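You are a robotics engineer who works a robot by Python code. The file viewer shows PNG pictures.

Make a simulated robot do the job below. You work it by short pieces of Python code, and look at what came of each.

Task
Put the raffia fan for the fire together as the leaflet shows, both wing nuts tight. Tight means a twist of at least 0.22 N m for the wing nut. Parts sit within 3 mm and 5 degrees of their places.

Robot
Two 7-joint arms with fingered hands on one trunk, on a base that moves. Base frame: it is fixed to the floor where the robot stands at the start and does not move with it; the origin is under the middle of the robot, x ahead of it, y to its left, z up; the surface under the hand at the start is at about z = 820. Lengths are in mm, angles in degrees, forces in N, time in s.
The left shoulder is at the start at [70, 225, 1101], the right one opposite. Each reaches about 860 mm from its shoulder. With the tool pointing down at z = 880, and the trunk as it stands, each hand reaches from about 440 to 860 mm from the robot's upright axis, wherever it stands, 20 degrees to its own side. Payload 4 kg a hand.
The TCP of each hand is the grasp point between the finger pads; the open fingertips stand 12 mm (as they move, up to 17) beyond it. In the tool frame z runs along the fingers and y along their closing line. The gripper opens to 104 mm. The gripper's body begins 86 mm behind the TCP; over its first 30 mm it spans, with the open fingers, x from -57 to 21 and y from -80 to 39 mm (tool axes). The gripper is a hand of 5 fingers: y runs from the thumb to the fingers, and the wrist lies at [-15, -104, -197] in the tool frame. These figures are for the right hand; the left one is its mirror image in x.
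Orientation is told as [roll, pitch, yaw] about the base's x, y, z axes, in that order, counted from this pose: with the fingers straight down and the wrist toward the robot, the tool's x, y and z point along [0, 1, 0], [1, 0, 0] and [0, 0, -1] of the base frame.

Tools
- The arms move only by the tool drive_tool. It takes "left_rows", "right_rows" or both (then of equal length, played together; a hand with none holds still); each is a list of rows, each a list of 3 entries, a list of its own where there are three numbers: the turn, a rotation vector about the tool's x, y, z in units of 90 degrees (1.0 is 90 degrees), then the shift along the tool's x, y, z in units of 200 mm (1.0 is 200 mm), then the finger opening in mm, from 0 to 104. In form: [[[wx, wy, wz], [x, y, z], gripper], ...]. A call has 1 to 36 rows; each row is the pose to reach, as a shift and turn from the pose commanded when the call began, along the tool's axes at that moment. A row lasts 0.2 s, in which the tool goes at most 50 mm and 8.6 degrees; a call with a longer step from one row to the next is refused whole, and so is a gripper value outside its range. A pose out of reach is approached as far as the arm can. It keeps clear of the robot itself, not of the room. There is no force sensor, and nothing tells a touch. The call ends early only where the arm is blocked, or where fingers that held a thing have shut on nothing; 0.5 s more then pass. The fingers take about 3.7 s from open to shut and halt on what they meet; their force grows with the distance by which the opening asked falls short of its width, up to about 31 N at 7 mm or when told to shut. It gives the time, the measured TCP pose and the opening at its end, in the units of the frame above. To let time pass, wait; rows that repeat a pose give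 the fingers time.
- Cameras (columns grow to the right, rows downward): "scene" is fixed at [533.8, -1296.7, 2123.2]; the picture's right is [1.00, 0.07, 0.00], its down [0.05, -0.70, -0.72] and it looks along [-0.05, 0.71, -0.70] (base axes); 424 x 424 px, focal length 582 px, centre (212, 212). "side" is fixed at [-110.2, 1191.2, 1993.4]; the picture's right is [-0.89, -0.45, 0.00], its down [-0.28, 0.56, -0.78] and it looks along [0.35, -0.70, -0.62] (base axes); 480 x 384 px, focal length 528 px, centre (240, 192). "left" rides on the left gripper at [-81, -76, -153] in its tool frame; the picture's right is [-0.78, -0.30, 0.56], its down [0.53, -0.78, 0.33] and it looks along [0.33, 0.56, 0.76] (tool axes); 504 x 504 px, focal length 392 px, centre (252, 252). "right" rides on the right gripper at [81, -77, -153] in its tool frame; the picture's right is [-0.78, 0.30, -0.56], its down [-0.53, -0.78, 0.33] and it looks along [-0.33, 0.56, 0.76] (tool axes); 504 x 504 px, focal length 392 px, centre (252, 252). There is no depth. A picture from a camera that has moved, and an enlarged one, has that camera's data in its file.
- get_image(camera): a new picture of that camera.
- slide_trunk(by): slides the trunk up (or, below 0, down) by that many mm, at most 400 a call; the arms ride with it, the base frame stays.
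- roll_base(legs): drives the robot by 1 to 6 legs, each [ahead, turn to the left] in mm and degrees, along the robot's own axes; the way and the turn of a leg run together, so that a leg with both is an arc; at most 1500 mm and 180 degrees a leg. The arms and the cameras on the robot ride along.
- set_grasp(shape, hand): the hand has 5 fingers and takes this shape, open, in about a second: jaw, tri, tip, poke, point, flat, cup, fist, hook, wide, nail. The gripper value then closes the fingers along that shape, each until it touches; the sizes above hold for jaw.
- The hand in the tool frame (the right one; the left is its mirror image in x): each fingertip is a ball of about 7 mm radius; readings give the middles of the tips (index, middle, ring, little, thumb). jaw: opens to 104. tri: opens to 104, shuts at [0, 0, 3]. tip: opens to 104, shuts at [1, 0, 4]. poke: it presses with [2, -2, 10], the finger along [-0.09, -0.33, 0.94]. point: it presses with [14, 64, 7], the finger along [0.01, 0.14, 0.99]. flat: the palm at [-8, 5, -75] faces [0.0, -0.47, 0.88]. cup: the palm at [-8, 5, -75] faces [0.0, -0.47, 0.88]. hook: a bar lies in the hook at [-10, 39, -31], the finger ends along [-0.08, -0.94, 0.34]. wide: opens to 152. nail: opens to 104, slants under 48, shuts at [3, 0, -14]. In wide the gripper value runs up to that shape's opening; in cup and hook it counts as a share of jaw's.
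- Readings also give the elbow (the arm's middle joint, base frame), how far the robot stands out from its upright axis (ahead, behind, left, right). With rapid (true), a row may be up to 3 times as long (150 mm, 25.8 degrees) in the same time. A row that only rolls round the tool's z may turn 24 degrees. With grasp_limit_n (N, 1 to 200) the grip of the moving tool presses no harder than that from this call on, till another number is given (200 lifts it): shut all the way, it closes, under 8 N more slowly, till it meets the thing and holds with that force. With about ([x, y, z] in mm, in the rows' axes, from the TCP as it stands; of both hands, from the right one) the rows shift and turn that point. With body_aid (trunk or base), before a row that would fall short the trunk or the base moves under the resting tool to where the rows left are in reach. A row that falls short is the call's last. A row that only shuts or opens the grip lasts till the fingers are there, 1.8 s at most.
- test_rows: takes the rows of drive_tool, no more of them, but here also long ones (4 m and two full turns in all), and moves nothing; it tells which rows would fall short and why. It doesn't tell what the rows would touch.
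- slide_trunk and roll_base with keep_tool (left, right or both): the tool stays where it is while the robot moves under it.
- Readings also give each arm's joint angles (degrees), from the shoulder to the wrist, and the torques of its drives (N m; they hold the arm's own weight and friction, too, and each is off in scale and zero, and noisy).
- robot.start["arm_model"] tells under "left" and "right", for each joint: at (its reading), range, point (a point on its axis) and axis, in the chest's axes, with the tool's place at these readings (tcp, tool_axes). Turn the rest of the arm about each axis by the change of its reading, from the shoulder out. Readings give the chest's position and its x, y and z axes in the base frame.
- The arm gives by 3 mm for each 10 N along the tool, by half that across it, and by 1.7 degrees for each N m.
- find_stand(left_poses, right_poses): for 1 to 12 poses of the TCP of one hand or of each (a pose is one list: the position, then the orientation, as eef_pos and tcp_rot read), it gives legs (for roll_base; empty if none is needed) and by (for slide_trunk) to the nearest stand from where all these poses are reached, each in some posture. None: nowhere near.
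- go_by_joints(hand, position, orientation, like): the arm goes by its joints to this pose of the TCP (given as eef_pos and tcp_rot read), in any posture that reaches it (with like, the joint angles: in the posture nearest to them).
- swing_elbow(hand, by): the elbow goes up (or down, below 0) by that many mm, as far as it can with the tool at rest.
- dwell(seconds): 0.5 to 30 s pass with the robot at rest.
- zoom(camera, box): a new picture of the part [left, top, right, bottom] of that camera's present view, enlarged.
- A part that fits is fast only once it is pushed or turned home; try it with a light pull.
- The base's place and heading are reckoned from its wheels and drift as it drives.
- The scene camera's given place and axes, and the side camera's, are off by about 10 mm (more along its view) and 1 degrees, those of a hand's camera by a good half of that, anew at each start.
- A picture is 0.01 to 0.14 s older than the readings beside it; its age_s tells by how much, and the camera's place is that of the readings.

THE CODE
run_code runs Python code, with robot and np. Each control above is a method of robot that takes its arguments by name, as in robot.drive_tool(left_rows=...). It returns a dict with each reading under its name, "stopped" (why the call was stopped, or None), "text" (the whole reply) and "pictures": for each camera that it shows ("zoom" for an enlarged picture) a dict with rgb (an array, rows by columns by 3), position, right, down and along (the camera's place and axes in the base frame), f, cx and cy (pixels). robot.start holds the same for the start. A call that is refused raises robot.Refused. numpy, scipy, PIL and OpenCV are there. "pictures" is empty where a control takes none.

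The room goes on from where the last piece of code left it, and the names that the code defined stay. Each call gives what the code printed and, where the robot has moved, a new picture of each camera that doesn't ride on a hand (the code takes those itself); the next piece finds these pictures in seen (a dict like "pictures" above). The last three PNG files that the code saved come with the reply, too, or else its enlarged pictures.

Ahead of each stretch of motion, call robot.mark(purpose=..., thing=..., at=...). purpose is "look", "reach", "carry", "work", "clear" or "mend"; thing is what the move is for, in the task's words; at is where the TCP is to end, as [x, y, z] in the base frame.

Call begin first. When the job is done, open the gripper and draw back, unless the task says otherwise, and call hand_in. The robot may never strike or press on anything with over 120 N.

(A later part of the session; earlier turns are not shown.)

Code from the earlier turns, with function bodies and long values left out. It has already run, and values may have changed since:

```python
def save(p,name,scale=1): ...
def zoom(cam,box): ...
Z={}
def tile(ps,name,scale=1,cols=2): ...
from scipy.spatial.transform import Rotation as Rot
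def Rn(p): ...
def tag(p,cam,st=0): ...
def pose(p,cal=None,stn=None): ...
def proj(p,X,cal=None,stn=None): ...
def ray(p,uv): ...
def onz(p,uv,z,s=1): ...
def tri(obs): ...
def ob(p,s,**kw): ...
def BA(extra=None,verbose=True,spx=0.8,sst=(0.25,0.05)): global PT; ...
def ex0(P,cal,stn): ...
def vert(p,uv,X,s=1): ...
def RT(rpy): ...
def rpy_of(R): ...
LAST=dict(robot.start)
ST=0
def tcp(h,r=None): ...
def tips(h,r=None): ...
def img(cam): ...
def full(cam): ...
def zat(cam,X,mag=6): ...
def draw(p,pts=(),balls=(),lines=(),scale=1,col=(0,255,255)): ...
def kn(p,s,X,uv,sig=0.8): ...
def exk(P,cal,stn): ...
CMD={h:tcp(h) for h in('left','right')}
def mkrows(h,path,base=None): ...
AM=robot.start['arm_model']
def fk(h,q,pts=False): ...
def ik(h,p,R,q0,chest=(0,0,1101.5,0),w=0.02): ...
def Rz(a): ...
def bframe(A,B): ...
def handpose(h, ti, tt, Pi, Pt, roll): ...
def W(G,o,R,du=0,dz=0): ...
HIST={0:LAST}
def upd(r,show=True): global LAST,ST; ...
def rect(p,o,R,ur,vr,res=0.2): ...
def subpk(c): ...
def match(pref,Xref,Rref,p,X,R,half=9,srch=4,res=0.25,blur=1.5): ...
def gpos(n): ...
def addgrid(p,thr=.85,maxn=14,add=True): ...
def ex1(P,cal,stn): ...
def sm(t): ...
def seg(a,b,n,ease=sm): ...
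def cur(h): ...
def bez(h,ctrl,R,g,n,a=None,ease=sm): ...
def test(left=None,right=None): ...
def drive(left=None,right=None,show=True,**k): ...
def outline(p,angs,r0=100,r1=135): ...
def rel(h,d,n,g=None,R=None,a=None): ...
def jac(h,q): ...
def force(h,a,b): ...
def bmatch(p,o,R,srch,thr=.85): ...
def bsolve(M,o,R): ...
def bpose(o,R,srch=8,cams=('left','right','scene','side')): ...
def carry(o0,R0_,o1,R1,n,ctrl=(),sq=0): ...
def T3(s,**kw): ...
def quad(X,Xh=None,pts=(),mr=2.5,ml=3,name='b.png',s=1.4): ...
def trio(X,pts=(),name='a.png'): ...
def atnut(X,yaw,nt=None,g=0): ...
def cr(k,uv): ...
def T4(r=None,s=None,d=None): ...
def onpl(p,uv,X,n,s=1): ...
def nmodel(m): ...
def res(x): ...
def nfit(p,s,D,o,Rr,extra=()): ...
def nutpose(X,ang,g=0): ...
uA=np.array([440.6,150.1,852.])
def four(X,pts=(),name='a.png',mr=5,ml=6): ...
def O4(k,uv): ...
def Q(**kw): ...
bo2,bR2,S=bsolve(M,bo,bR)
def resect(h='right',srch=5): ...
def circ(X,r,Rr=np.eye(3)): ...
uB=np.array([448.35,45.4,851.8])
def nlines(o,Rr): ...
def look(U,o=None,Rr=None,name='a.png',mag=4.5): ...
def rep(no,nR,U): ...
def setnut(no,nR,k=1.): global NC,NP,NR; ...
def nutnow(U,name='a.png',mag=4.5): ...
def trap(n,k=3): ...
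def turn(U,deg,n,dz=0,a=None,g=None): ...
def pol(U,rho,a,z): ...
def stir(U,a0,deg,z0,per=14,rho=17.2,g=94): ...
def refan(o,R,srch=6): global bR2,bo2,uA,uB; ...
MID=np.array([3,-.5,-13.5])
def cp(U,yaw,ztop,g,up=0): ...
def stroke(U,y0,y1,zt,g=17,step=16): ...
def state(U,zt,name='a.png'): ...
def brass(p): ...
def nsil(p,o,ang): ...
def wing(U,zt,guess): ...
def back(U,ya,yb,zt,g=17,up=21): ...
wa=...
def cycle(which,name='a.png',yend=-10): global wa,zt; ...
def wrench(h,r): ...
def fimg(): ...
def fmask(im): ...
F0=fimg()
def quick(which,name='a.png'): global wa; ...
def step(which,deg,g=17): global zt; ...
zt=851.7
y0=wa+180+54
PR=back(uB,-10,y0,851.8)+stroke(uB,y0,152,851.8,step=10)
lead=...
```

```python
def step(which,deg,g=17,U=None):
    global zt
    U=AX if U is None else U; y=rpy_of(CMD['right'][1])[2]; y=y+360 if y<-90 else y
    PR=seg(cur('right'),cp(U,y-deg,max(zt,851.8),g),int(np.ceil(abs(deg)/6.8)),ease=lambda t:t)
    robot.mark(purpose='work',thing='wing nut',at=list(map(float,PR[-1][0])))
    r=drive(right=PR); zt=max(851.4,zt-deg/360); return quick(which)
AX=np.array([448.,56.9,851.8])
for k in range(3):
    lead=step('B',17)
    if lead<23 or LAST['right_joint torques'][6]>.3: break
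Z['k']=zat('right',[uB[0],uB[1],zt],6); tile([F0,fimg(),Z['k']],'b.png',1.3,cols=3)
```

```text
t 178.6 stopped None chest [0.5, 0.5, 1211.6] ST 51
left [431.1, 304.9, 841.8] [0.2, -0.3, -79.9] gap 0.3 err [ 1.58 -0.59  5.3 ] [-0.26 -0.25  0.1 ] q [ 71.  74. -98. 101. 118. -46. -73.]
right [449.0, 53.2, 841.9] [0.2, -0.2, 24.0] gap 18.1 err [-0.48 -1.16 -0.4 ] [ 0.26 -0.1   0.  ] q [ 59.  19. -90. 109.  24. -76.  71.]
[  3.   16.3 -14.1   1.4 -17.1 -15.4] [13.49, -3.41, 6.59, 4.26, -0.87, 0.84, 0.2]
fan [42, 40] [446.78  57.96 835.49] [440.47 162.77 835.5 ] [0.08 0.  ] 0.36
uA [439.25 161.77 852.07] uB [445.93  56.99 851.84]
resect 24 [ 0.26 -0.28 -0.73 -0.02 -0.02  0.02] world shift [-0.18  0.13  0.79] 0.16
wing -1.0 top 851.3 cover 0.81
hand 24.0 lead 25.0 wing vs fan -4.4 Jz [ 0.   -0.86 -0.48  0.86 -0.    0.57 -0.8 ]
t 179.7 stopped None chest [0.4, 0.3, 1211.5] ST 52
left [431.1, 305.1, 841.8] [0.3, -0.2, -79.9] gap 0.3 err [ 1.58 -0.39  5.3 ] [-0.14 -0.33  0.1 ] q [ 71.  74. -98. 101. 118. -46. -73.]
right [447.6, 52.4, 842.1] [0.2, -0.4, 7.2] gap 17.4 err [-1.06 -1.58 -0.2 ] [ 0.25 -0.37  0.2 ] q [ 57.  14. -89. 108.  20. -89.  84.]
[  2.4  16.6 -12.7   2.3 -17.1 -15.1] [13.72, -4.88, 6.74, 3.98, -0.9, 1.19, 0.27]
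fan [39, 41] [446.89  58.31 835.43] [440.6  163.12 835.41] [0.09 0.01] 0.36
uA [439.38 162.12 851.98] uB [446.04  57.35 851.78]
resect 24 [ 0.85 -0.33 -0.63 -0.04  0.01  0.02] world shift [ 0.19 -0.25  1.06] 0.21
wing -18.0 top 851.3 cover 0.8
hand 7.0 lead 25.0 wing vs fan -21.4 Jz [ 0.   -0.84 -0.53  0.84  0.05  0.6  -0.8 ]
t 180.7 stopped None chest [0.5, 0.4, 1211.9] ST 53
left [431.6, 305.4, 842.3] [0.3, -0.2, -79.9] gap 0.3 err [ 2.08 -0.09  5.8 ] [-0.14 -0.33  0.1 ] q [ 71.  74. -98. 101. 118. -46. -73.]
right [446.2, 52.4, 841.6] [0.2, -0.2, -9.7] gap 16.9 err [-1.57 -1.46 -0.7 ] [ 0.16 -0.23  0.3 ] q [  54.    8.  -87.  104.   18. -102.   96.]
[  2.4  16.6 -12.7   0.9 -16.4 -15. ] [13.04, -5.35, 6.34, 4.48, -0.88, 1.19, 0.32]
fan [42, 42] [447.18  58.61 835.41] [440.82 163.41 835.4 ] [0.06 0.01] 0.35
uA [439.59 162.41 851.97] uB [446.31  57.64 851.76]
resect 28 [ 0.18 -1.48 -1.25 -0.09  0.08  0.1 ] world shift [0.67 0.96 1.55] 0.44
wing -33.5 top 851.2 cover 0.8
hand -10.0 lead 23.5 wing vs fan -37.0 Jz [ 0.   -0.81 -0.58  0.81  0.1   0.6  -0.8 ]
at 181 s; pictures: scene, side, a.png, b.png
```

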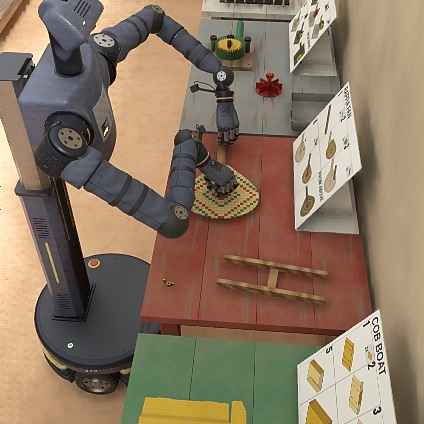

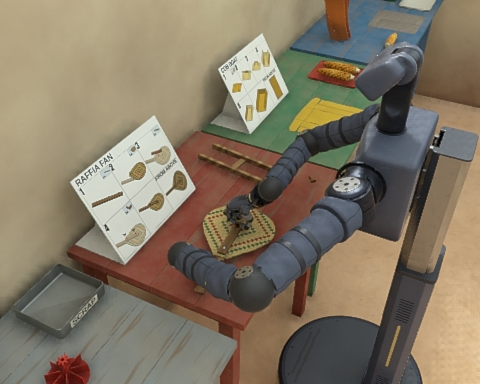

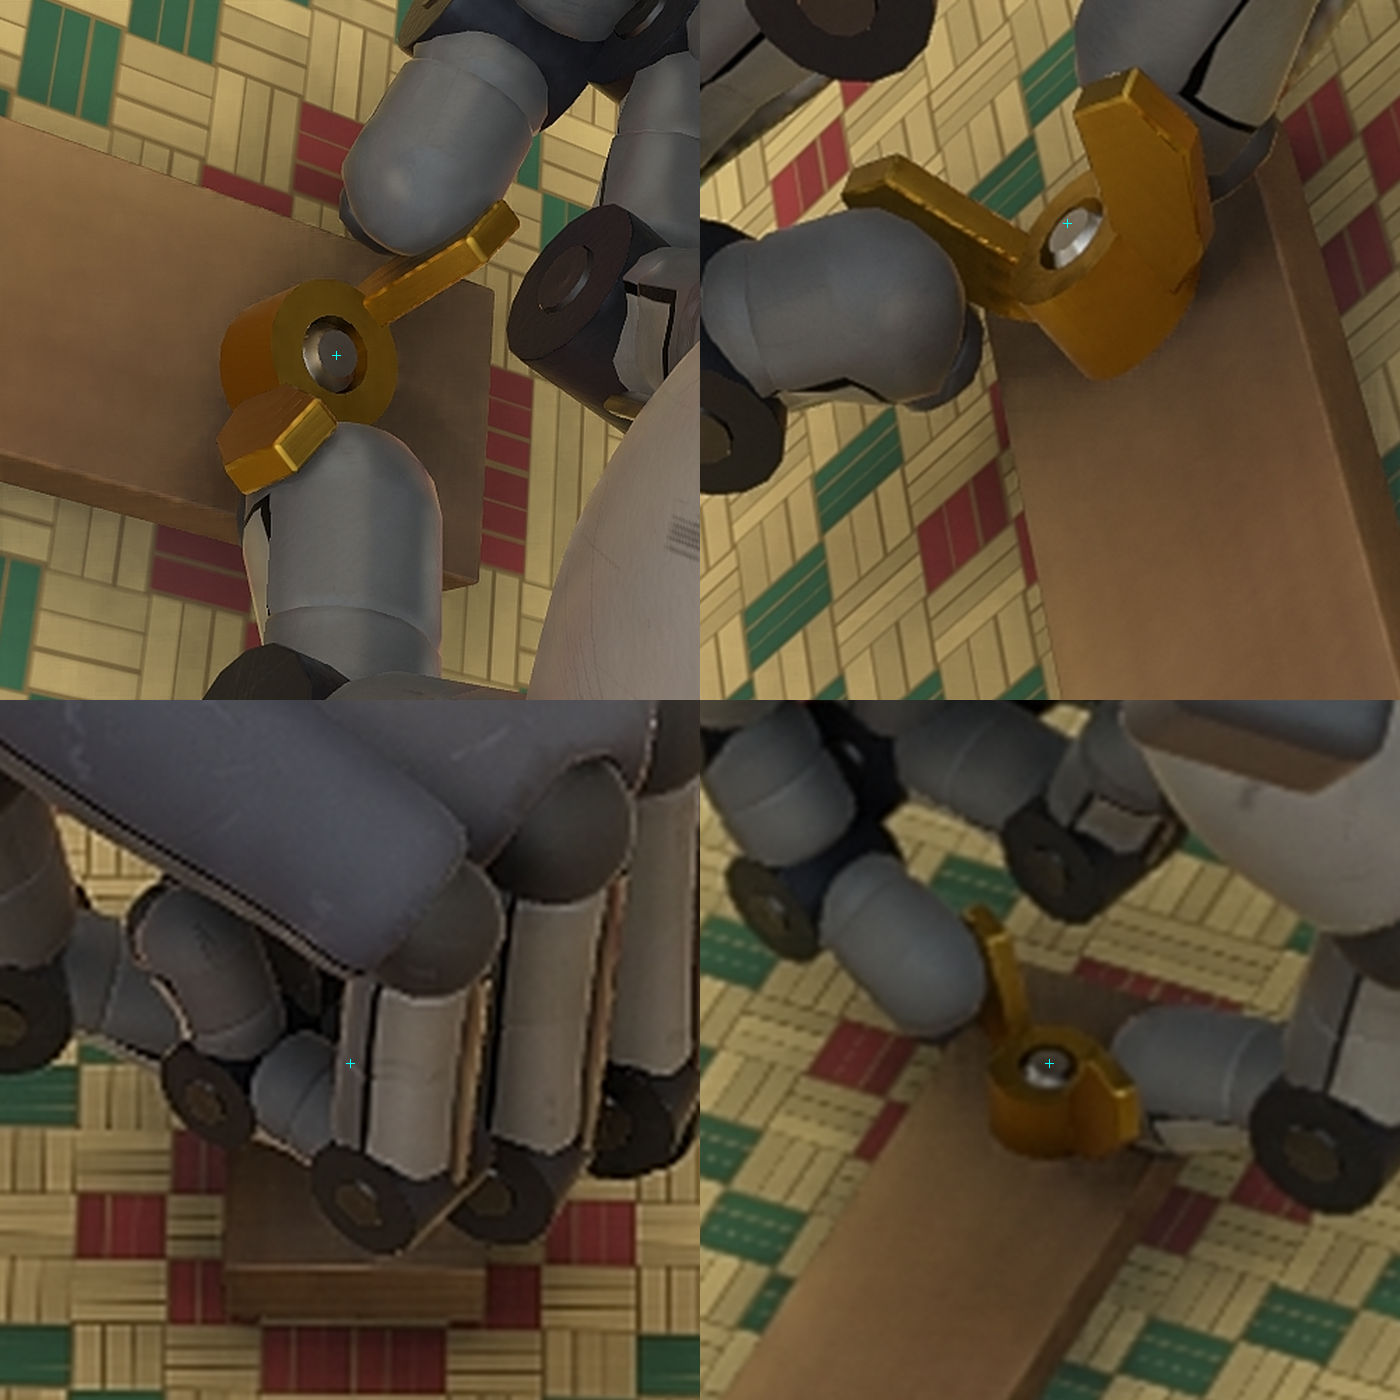

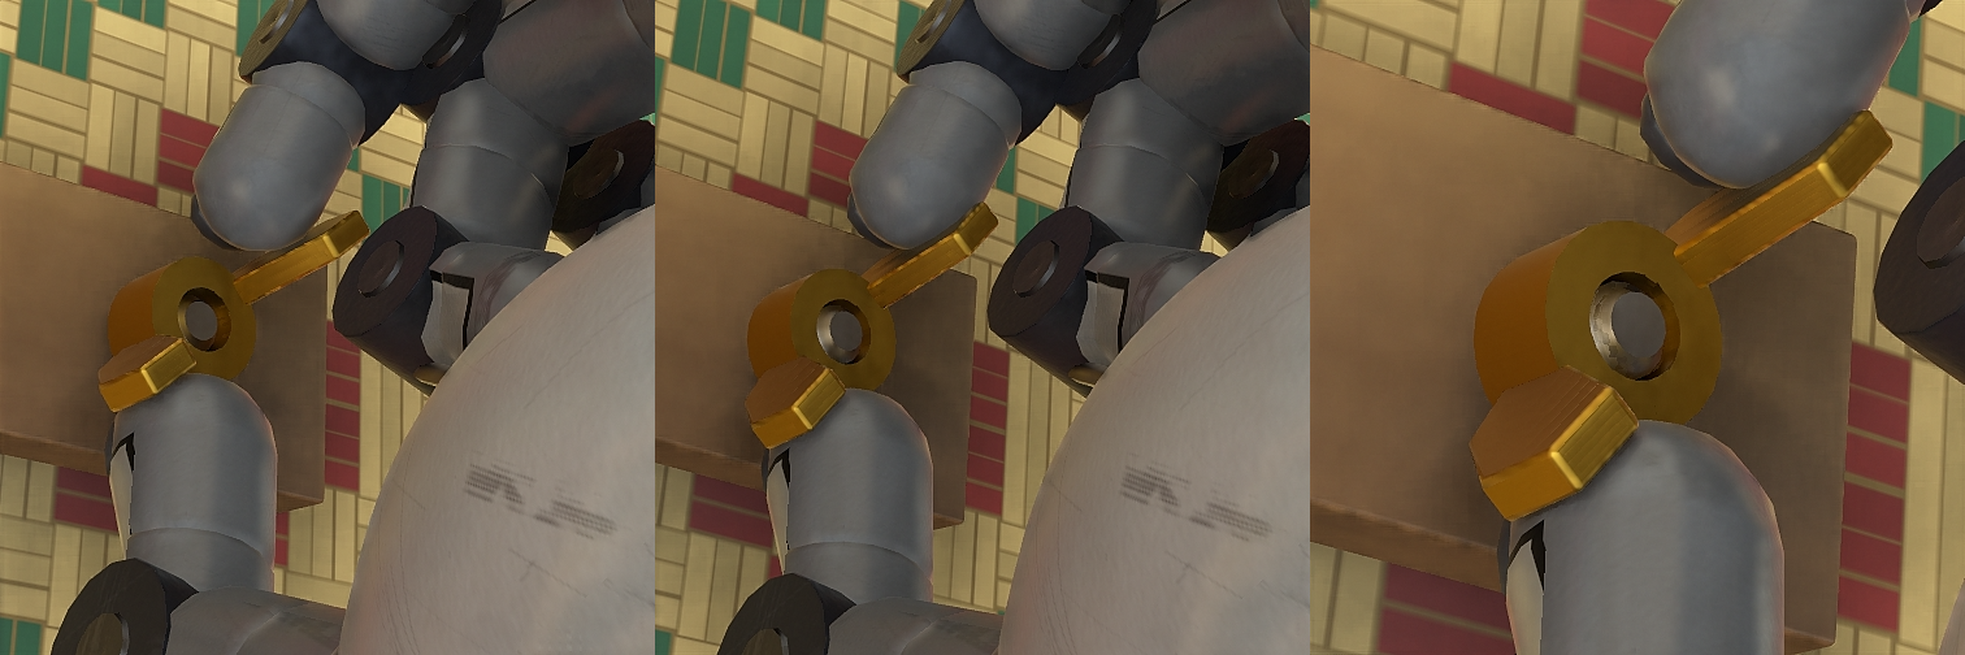

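```python
def greg(h,q):
    m=AM[h]; R=np.eye(3); t=np.zeros(3); P=[];A=[];Rs_=[]
    for i in range(7):
        a=np.array(m['axis'][i]); a=a/np.linalg.norm(a); c=np.array(m['point'][i]); P.append((R@c+t)/1000); A.append(R@a)
        Ri=Rot.from_rotvec(a*np.radians(q[i]-m['at'][i])).as_matrix(); t=t+R@(c-Ri@c); R=R@Ri; Rs_.append(R)
    Y=np.zeros((7,28))
    for j in range(7):
        for k in range(j,7):
            for e in range(3): Y[j,3*k+e]=A[j]@np.cross(Rs_[k][:,e],[0,0,1])
        Y[j,21+j]=1
    return Y
SG=np.array([.45,.45,.35,.4,.12,.12,.035])
def gfit(free):
    Y=np.vstack([greg('right',HIST[k]['right_joint angles'])/SG[:,None] for k in free]); T=np.concatenate([np.array(HIST[k]['right_joint torques'])/SG for k in free])
    th=np.linalg.solve(Y.T@Y+1e-3*np.eye(28),Y.T@T); print('res',((T-Y@th).reshape(-1,7)*SG).std(0)); return th
FREE=[0,1,2,3,4,9,10,12,14,15,16,18,19,20,21,23,24,26,27,31,33]; TH=gfit(FREE)
def twist(k):
    r=HIST[k]; q=r['right_joint angles']; d=np.array(r['right_joint torques'])-greg('right',q)@TH; J=jac('right',q)
    off=RT(r['right_tcp_rot'])@MID/1000; Jv=J[:3]+np.cross(J[3:].T,off).T
    A=np.vstack([Jv,J[5]]).T/SG[:,None]; C=np.linalg.inv(A.T@A+np.diag([1/9,1/16,1/9,0])); x=C@A.T@(d/SG)
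    print(k,'F',x[:3],'twist',round(-x[3],3),'+-',round(np.sqrt(C[3,3]),3),'d7',round(d[6],2)); return -x[3]
for k in [30]+list(range(34,54)): twist(k)
```

```text
res [0.34 0.31 0.12 0.21 0.04 0.05 0.03]
30 F [ 0.85  0.71 -4.07] twist 0.085 +- 0.049 d7 0.05
34 F [0.98 1.81 0.71] twist -0.003 +- 0.045 d7 0.07
35 F [ 0.42  2.3  -0.94] twist 0.069 +- 0.045 d7 0.11
36 F [ 0.73  2.75 -0.29] twist 0.04 +- 0.046 d7 0.11
37 F [0.8  2.98 0.24] twist 0.089 +- 0.045 d7 0.16
38 F [1.14 3.21 0.32] twist 0.063 +- 0.045 d7 0.15
39 F [ 0.76  2.88 -0.16] twist 0.107 +- 0.046 d7 0.17
40 F [0.32 2.73 0.21] twist 0.045 +- 0.044 d7 0.11
41 F [-0.5   2.94  1.52] twist 0.098 +- 0.044 d7 0.19
42 F [ 0.8   2.21 -0.57] twist 0.032 +- 0.045 d7 0.09
43 F [ 0.42  1.32 -0.34] twist -0.044 +- 0.045 d7 -0.0
44 F [-1.17 -0.55 -1.08] twist 0.042 +- 0.044 d7 0.06
45 F [-0.8  -1.    0.19] twist 0.055 +- 0.044 d7 0.08
46 F [-1.09 -0.48  0.75] twist -0.006 +- 0.046 d7 0.03
47 F [-2.15  1.23 -0.99] twist 0.023 +- 0.047 d7 0.09
48 F [-0.14  1.24 -0.5 ] twist 0.041 +- 0.046 d7 0.06
49 F [-0.81  2.38  0.49] twist 0.083 +- 0.044 d7 0.15
50 F [ 0.03  3.03 -0.82] twist 0.097 +- 0.044 d7 0.16
51 F [0.01 3.13 1.01] twist 0.127 +- 0.044 d7 0.21
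52 F [0.97 5.61 0.4 ] twist 0.13 +- 0.045 d7 0.28
53 F [ 1.21  6.22 -0.1 ] twist 0.193 +- 0.046 d7 0.33
at 181 s; pictures: none, as the robot has not moved
```

```python
AX=uB+[0,0,0]; OFF=np.array([0,0,0.])
y0=wa+180+52; PR=[cp(AX,-3,851.8,17)]+back(AX,-3,y0,851.8)+stroke(AX,y0,130,851.8,step=9)
if test(right=PR):
    robot.mark(purpose='work',thing='wing nut',at=list(map(float,PR[-1][0])))
    r=drive(right=PR); zt=851.2; lead=quick('B'); tw=twist(ST)
    AX=AX+[.8,0,0]
    for k in range(2):
        if tw>.34 or lead<15: break
        lead=step('B',20); tw=twist(ST)
    Z['k']=zat('right',[uB[0],uB[1],zt],6); tile([F0,fimg(),Z['k']],'b.png',1.3,cols=3)
```

```text
right hand would fall short: row 13, 14, 15, 16, 17, 18, 19, 20, 21, 22 (row 13: joint 6, 7 at its end (1 is at the shoulder); short by 1.0 mm and 89.0 degrees; another posture of the arm reaches the last pose; with body_aid the robot looks for a place from which the rows are in reach)
at 181 s; pictures: scene, side
```

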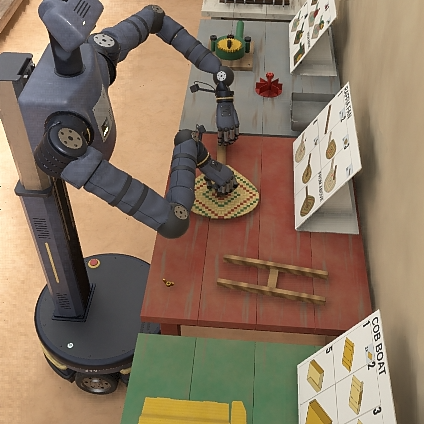

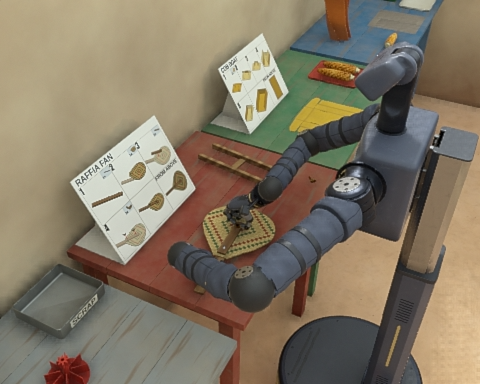

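```python
def mkrows(h,path,base=None):
    p0,Rr=base or CMD[h]; rows=[]; prev=np.zeros(3)
    for p,R,g in path:
        w=Rot.from_matrix(Rr.T@R).as_rotvec(degrees=True); n=np.linalg.norm(w)
        if n>90:
            w2=w*(n-360)/n
            if np.linalg.norm(w2-prev)<np.linalg.norm(w-prev): w=w2
        prev=w; rows.append([list(map(float,w/90)),list(map(float,Rr.T@(np.array(p)-p0)/200)),float(g)])
    return rows
if test(right=PR):
    robot.mark(purpose='work',thing='wing nut',at=list(map(float,PR[-1][0])))
    r=drive(right=PR); zt=851.2; lead=quick('B'); tw=twist(ST)
    AX=AX+[.8,0,0]
    for k in range(2):
        if tw>.34 or lead<15: break
        lead=step('B',20); tw=twist(ST)
    Z['k']=zat('right',[uB[0],uB[1],zt],6); tile([F0,fimg(),Z['k']],'b.png',1.3,cols=3)
```

```text
every row is in reach
t 186.7 stopped None chest [-1.4, -1.4, 1213.6] ST 54
left [431.1, 302.7, 843.7] [0.4, -0.4, -79.8] gap 0.3 err [ 1.58 -2.79  7.2 ] [-0.32 -0.46  0.2 ] q [ 71.  73. -98. 101. 118. -46. -73.]
right [446.7, 60.9, 842.8] [-0.4, 0.1, 130.7] gap 17.4 err [-1.59  0.95  0.67] [ 0.18 -0.37  0.7 ] q [ 69.  12. -90.  74. 108. -68. -77.]
[  2.4  16.6 -12.7  -0.8 -16.3 -14.7] [17.29, 0.07, 6.97, 1.03, 0.37, 0.57, 0.28]
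fan [24, 44] [447.8   61.21 835.4 ] [441.58 166.03 835.36] [0.07 0.03] 0.37
uA [440.36 165.04 851.93] uB [446.94  60.26 851.75]
resect 37 [ 2.15  0.96 -0.86 -0.02  0.03 -0.03] world shift [1.82 0.79 1.54] 0.26
wing 108.5 top 851.3 cover 0.82
hand 130.0 lead 21.5 wing vs fan 105.1 Jz [ 0.   -0.93 -0.35  0.93 -0.17 -0.58 -0.8 ]
54 F [ 2.11 -1.24  0.77] twist 0.425 +- 0.045 d7 0.29
at 187 s; pictures: scene, side, a.png, b.png
```

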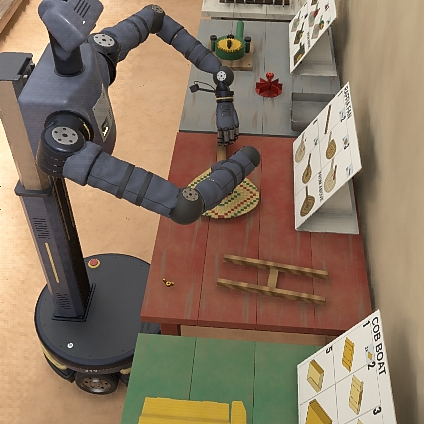

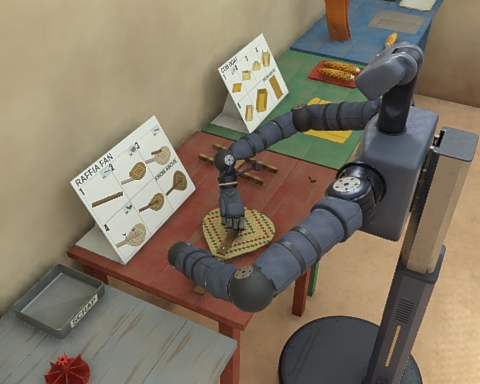

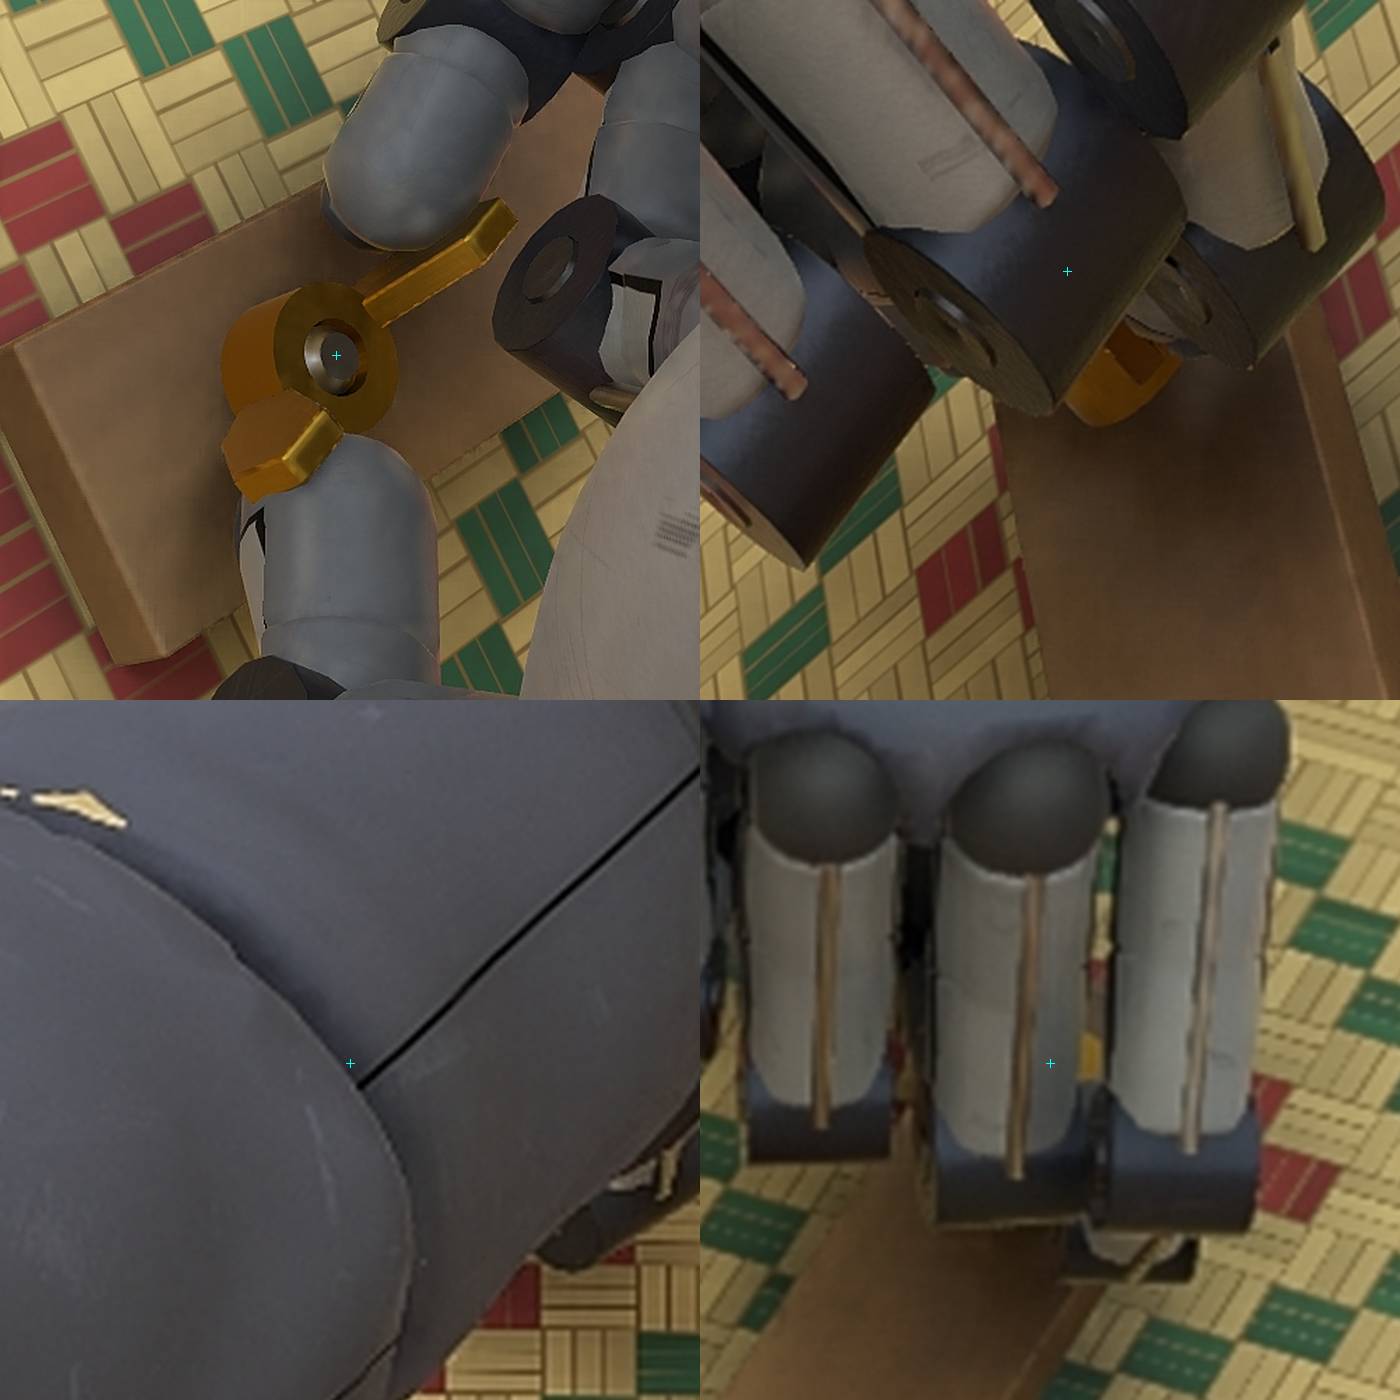

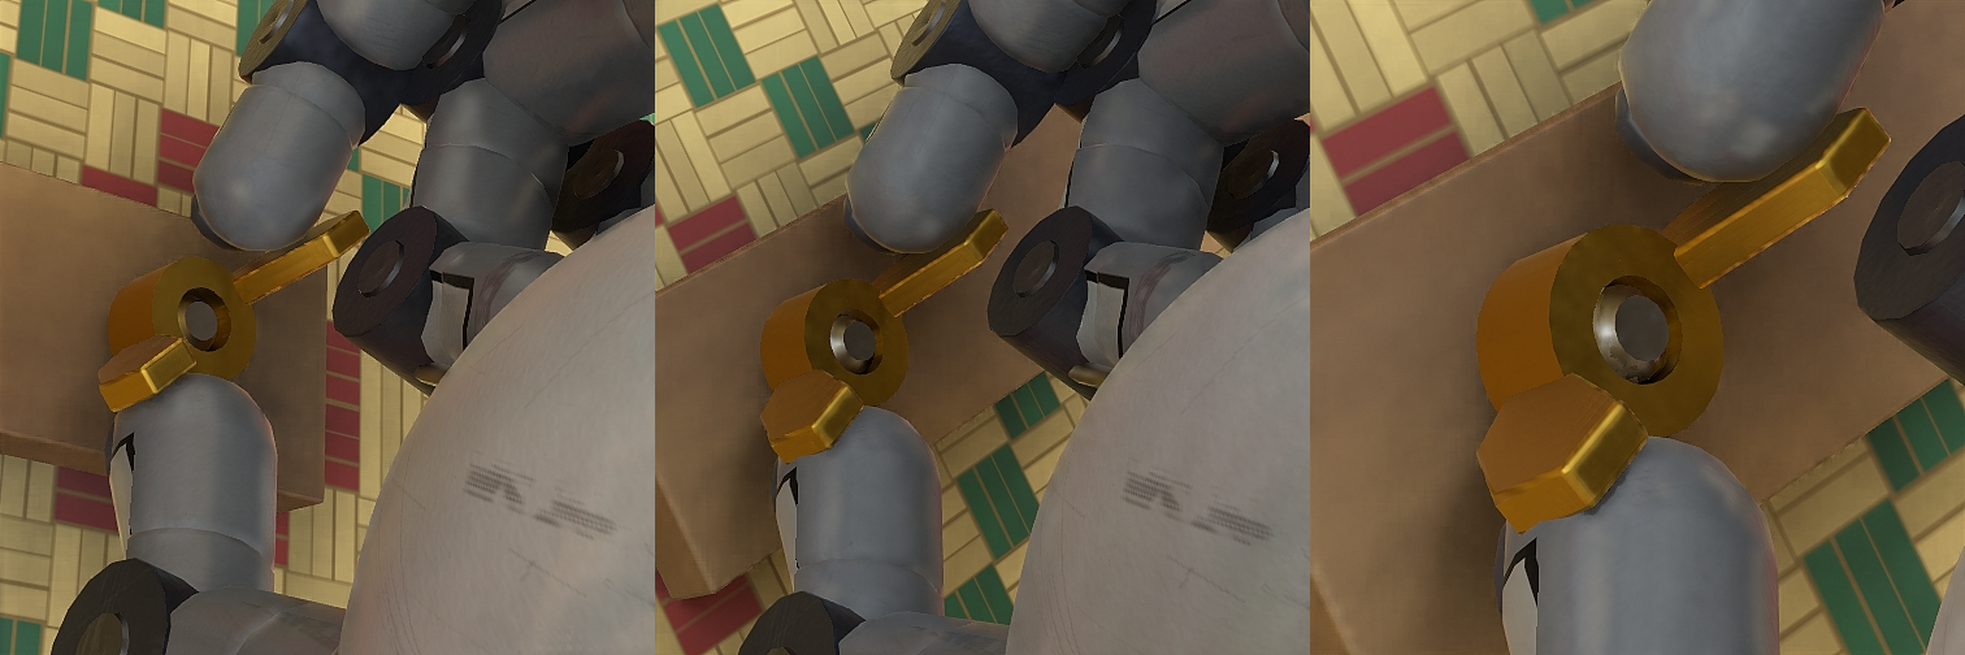

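```python
AX=(AX+uB)/2; lead=step('B',17); tw=twist(ST)
Z['k']=zat('right',[uB[0],uB[1],zt],6); tile([F0,fimg(),Z['k']],'b.png',1.3,cols=3)
print(LAST['left_fingertips']); save(full('left'),'c.png',1.5)
```

```text
t 188.1 stopped None chest [0.0, -0.8, 1212.1] ST 55
left [431.5, 302.4, 843.4] [0.4, -0.4, -79.8] gap 0.3 err [ 1.98 -3.09  6.9 ] [-0.32 -0.46  0.2 ] q [ 71.  73. -98. 101. 118. -46. -73.]
right [447.5, 61.4, 840.3] [-0.1, -0.2, 114.1] gap 17.5 err [-2.09  0.82 -2.  ] [ 0.22 -0.01  1.1 ] q [ 69.  17. -92.  82. 103. -57. -59.]
[  3.   15.4 -14.2   1.6 -18.3 -15.2] [16.95, 0.34, 7.8, 1.11, 0.3, 1.2, 0.39]
fan [26, 45] [446.94  61.13 835.41] [441.19 165.97 835.38] [0.11 0.02] 0.37
uA [439.98 164.98 851.95] uB [446.09  60.17 851.76]
resect 34 [ 2.26  1.3   0.18 -0.09 -0.12  0.06] world shift [2.39 0.8  0.7 ] 0.32
wing 88.0 top 851.4 cover 0.8
hand 113.0 lead 25.0 wing vs fan 84.9 Jz [ 0.   -0.94 -0.34  0.93 -0.17 -0.52 -0.8 ]
55 F [2.57 0.03 0.78] twist 0.599 +- 0.046 d7 0.4
[[-7.4, 2.4, 4.1], [12.0, 3.8, 4.3], [27.8, 4.6, -0.1], [42.7, 6.0, -12.0], [3.0, -3.2, -0.7]]
at 188 s; pictures: scene, side, a.png, b.png, c.png
```

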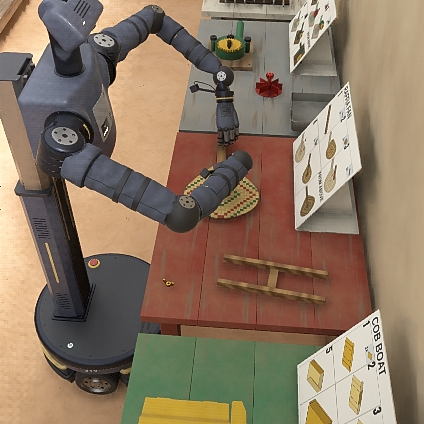

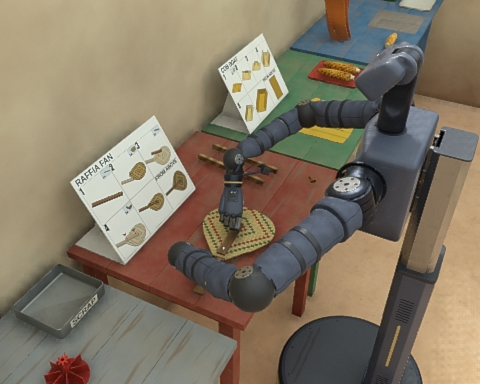

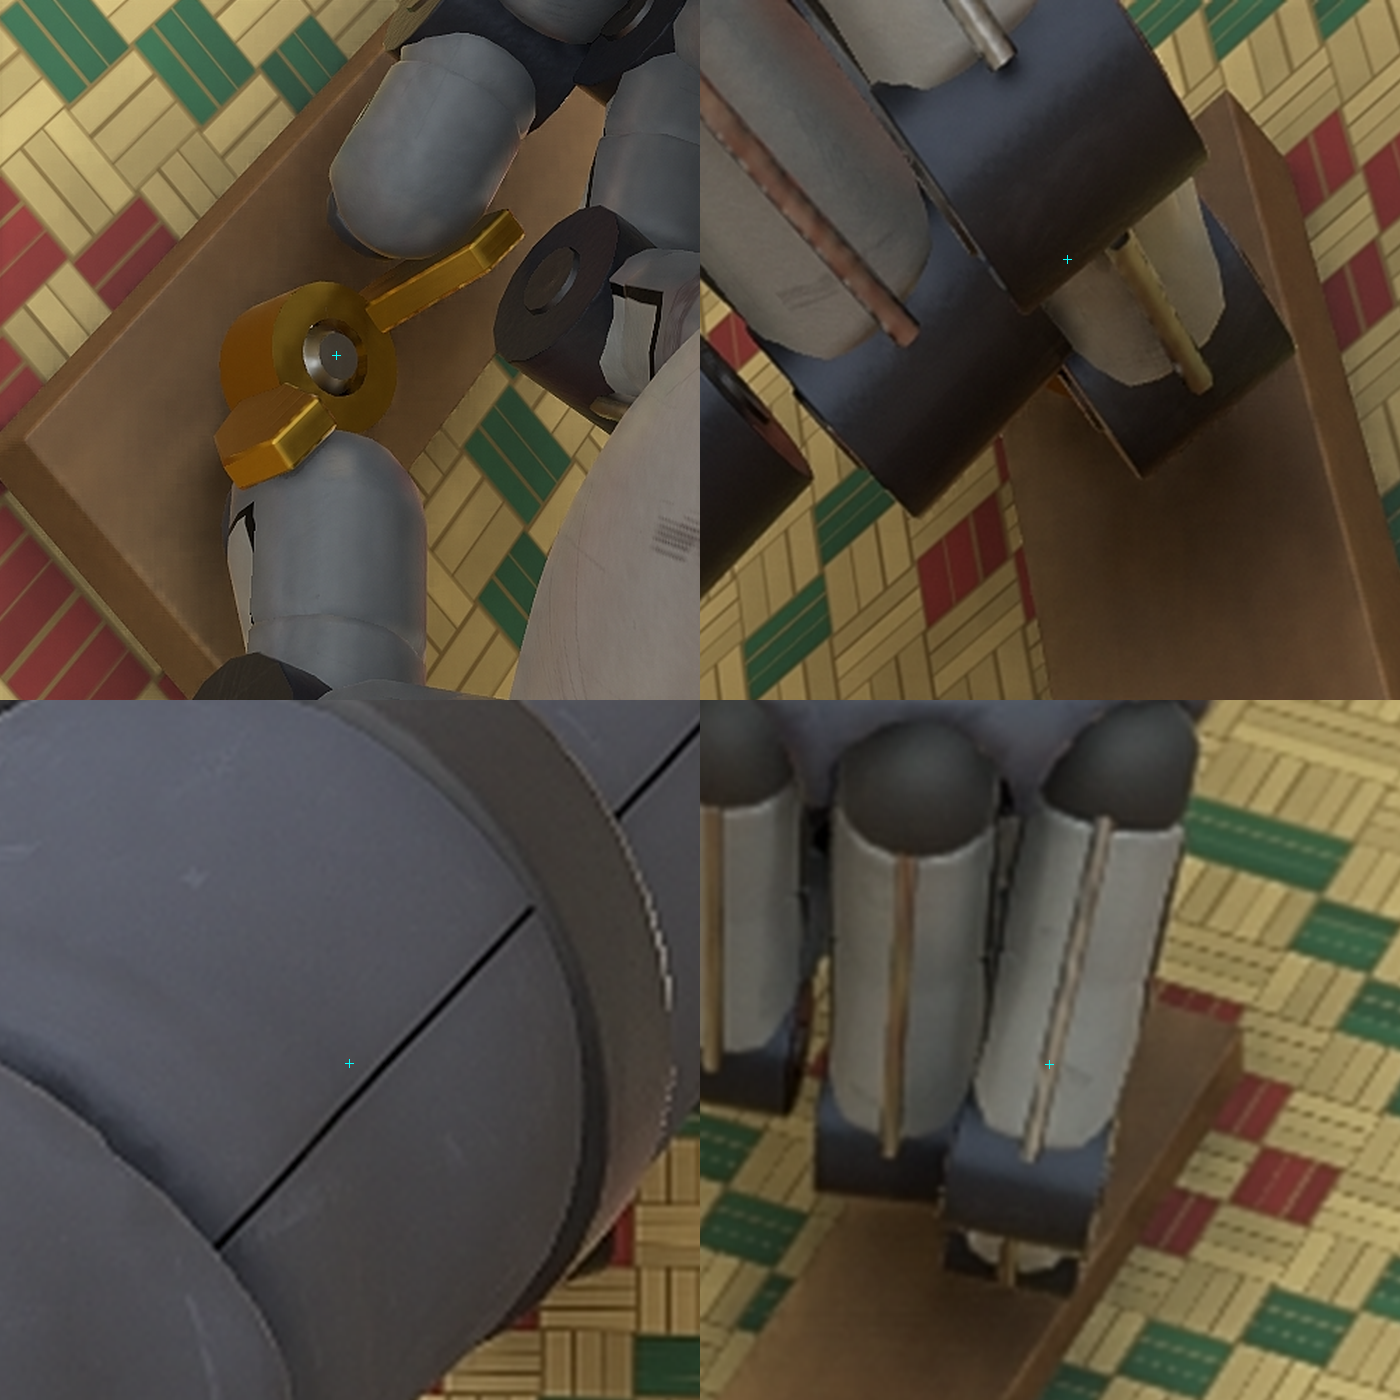

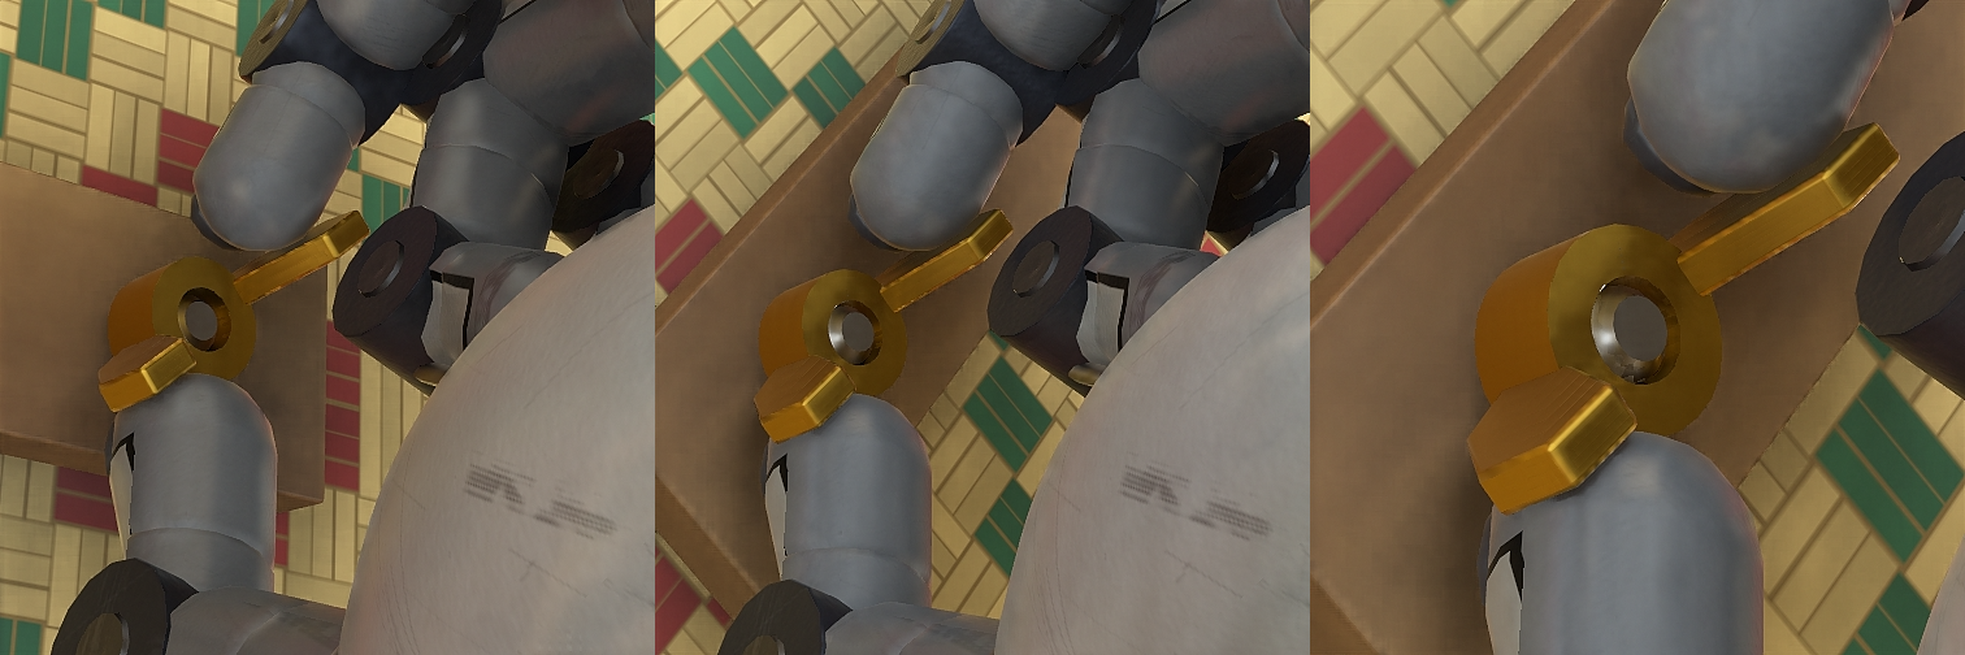

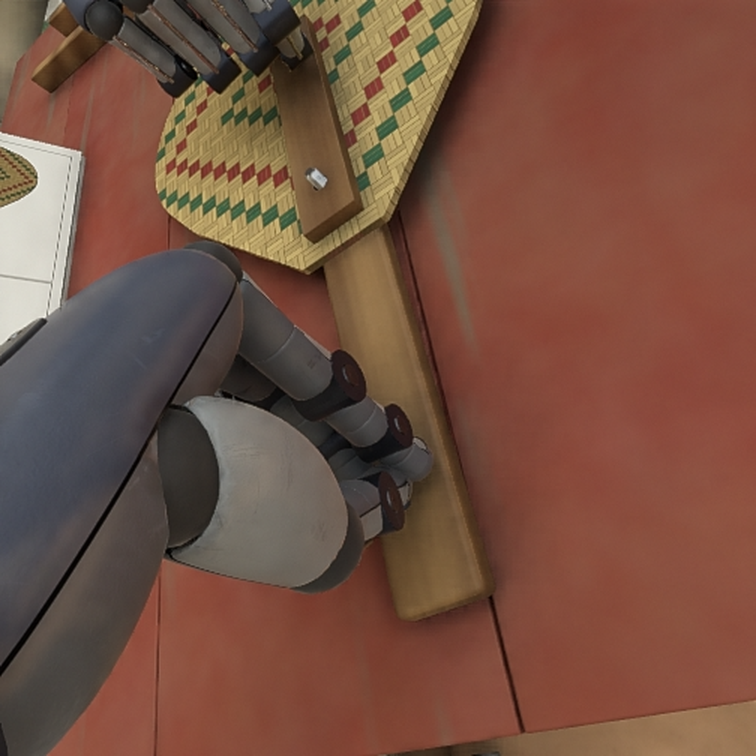

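```python
n2=PT['n2'].copy(); n2yaw=69.85; NT=np.array([15.1,0,-10.3])
a=atnut(n2+[0,0,26],n2yaw,g=24)
PR=[cp(AX,120,851.8,17),cp(AX,127,851.8,17,3),cp(AX,129,851.8,17,16)]
PR+=bez('right',[PR[-1][0]+[0,-15,50],a[0]+[30,80,70],a[0]],a[1],24,17,a=PR[-1],ease=lambda t:sm(.12+.88*t))
if test(right=PR+[atnut(n2,n2yaw,g=24)]):
    robot.mark(purpose='reach',thing='wing nut',at=list(map(float,atnut(n2,n2yaw)[0])))
    r=drive(right=PR); print(r['right_fingertips']); R=CMD['right'][1]
    trio(n2+[0,0,12],[n2]+list(tips('right')[[0,4]]))
    ps=refan(bo2,bR2); Z['s8']=zat('scene',(uA+uB)/2); Z['d8']=zat('side',(uA+uB)/2); Z['l8']=zat('left',uA+[0,-40,0],3)
    tile([draw(Z[k],pts=[uA,uB],scale=1.5) for k in('s8','d8','l8')],'b.png')
```

```text
every row is in reach
t 192.4 stopped None chest [0.0, -0.8, 1212.3] ST 56
left [431.0, 302.7, 843.5] [0.3, -0.4, -79.8] gap 0.3 err [ 1.48 -2.79  7.  ] [-0.34 -0.37  0.2 ] q [ 71.  73. -98. 101. 118. -46. -73.]
right [339.9, -315.9, 841.8] [-0.5, -0.3, 69.8] gap 23.6 err [-0.43  1.23 -1.95] [ 0.11 -0.57 -0.05] q [ 58.  90. -93. 119. 109. -34. -62.]
[[3.4, 18.6, -12.7], [-8.9, -4.2, -47.0], [-24.9, -7.1, -55.5], [-36.1, -7.8, -61.2], [3.3, -19.7, -15.2]]
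fan [64, 61] [444.62  61.16 835.41] [439.8  166.05 835.42] [0.08 0.  ] 0.31
uA [438.57 165.07 851.99] uB [443.75  60.21 851.76]
at 192 s; pictures: scene, side, a.png, b.png
```

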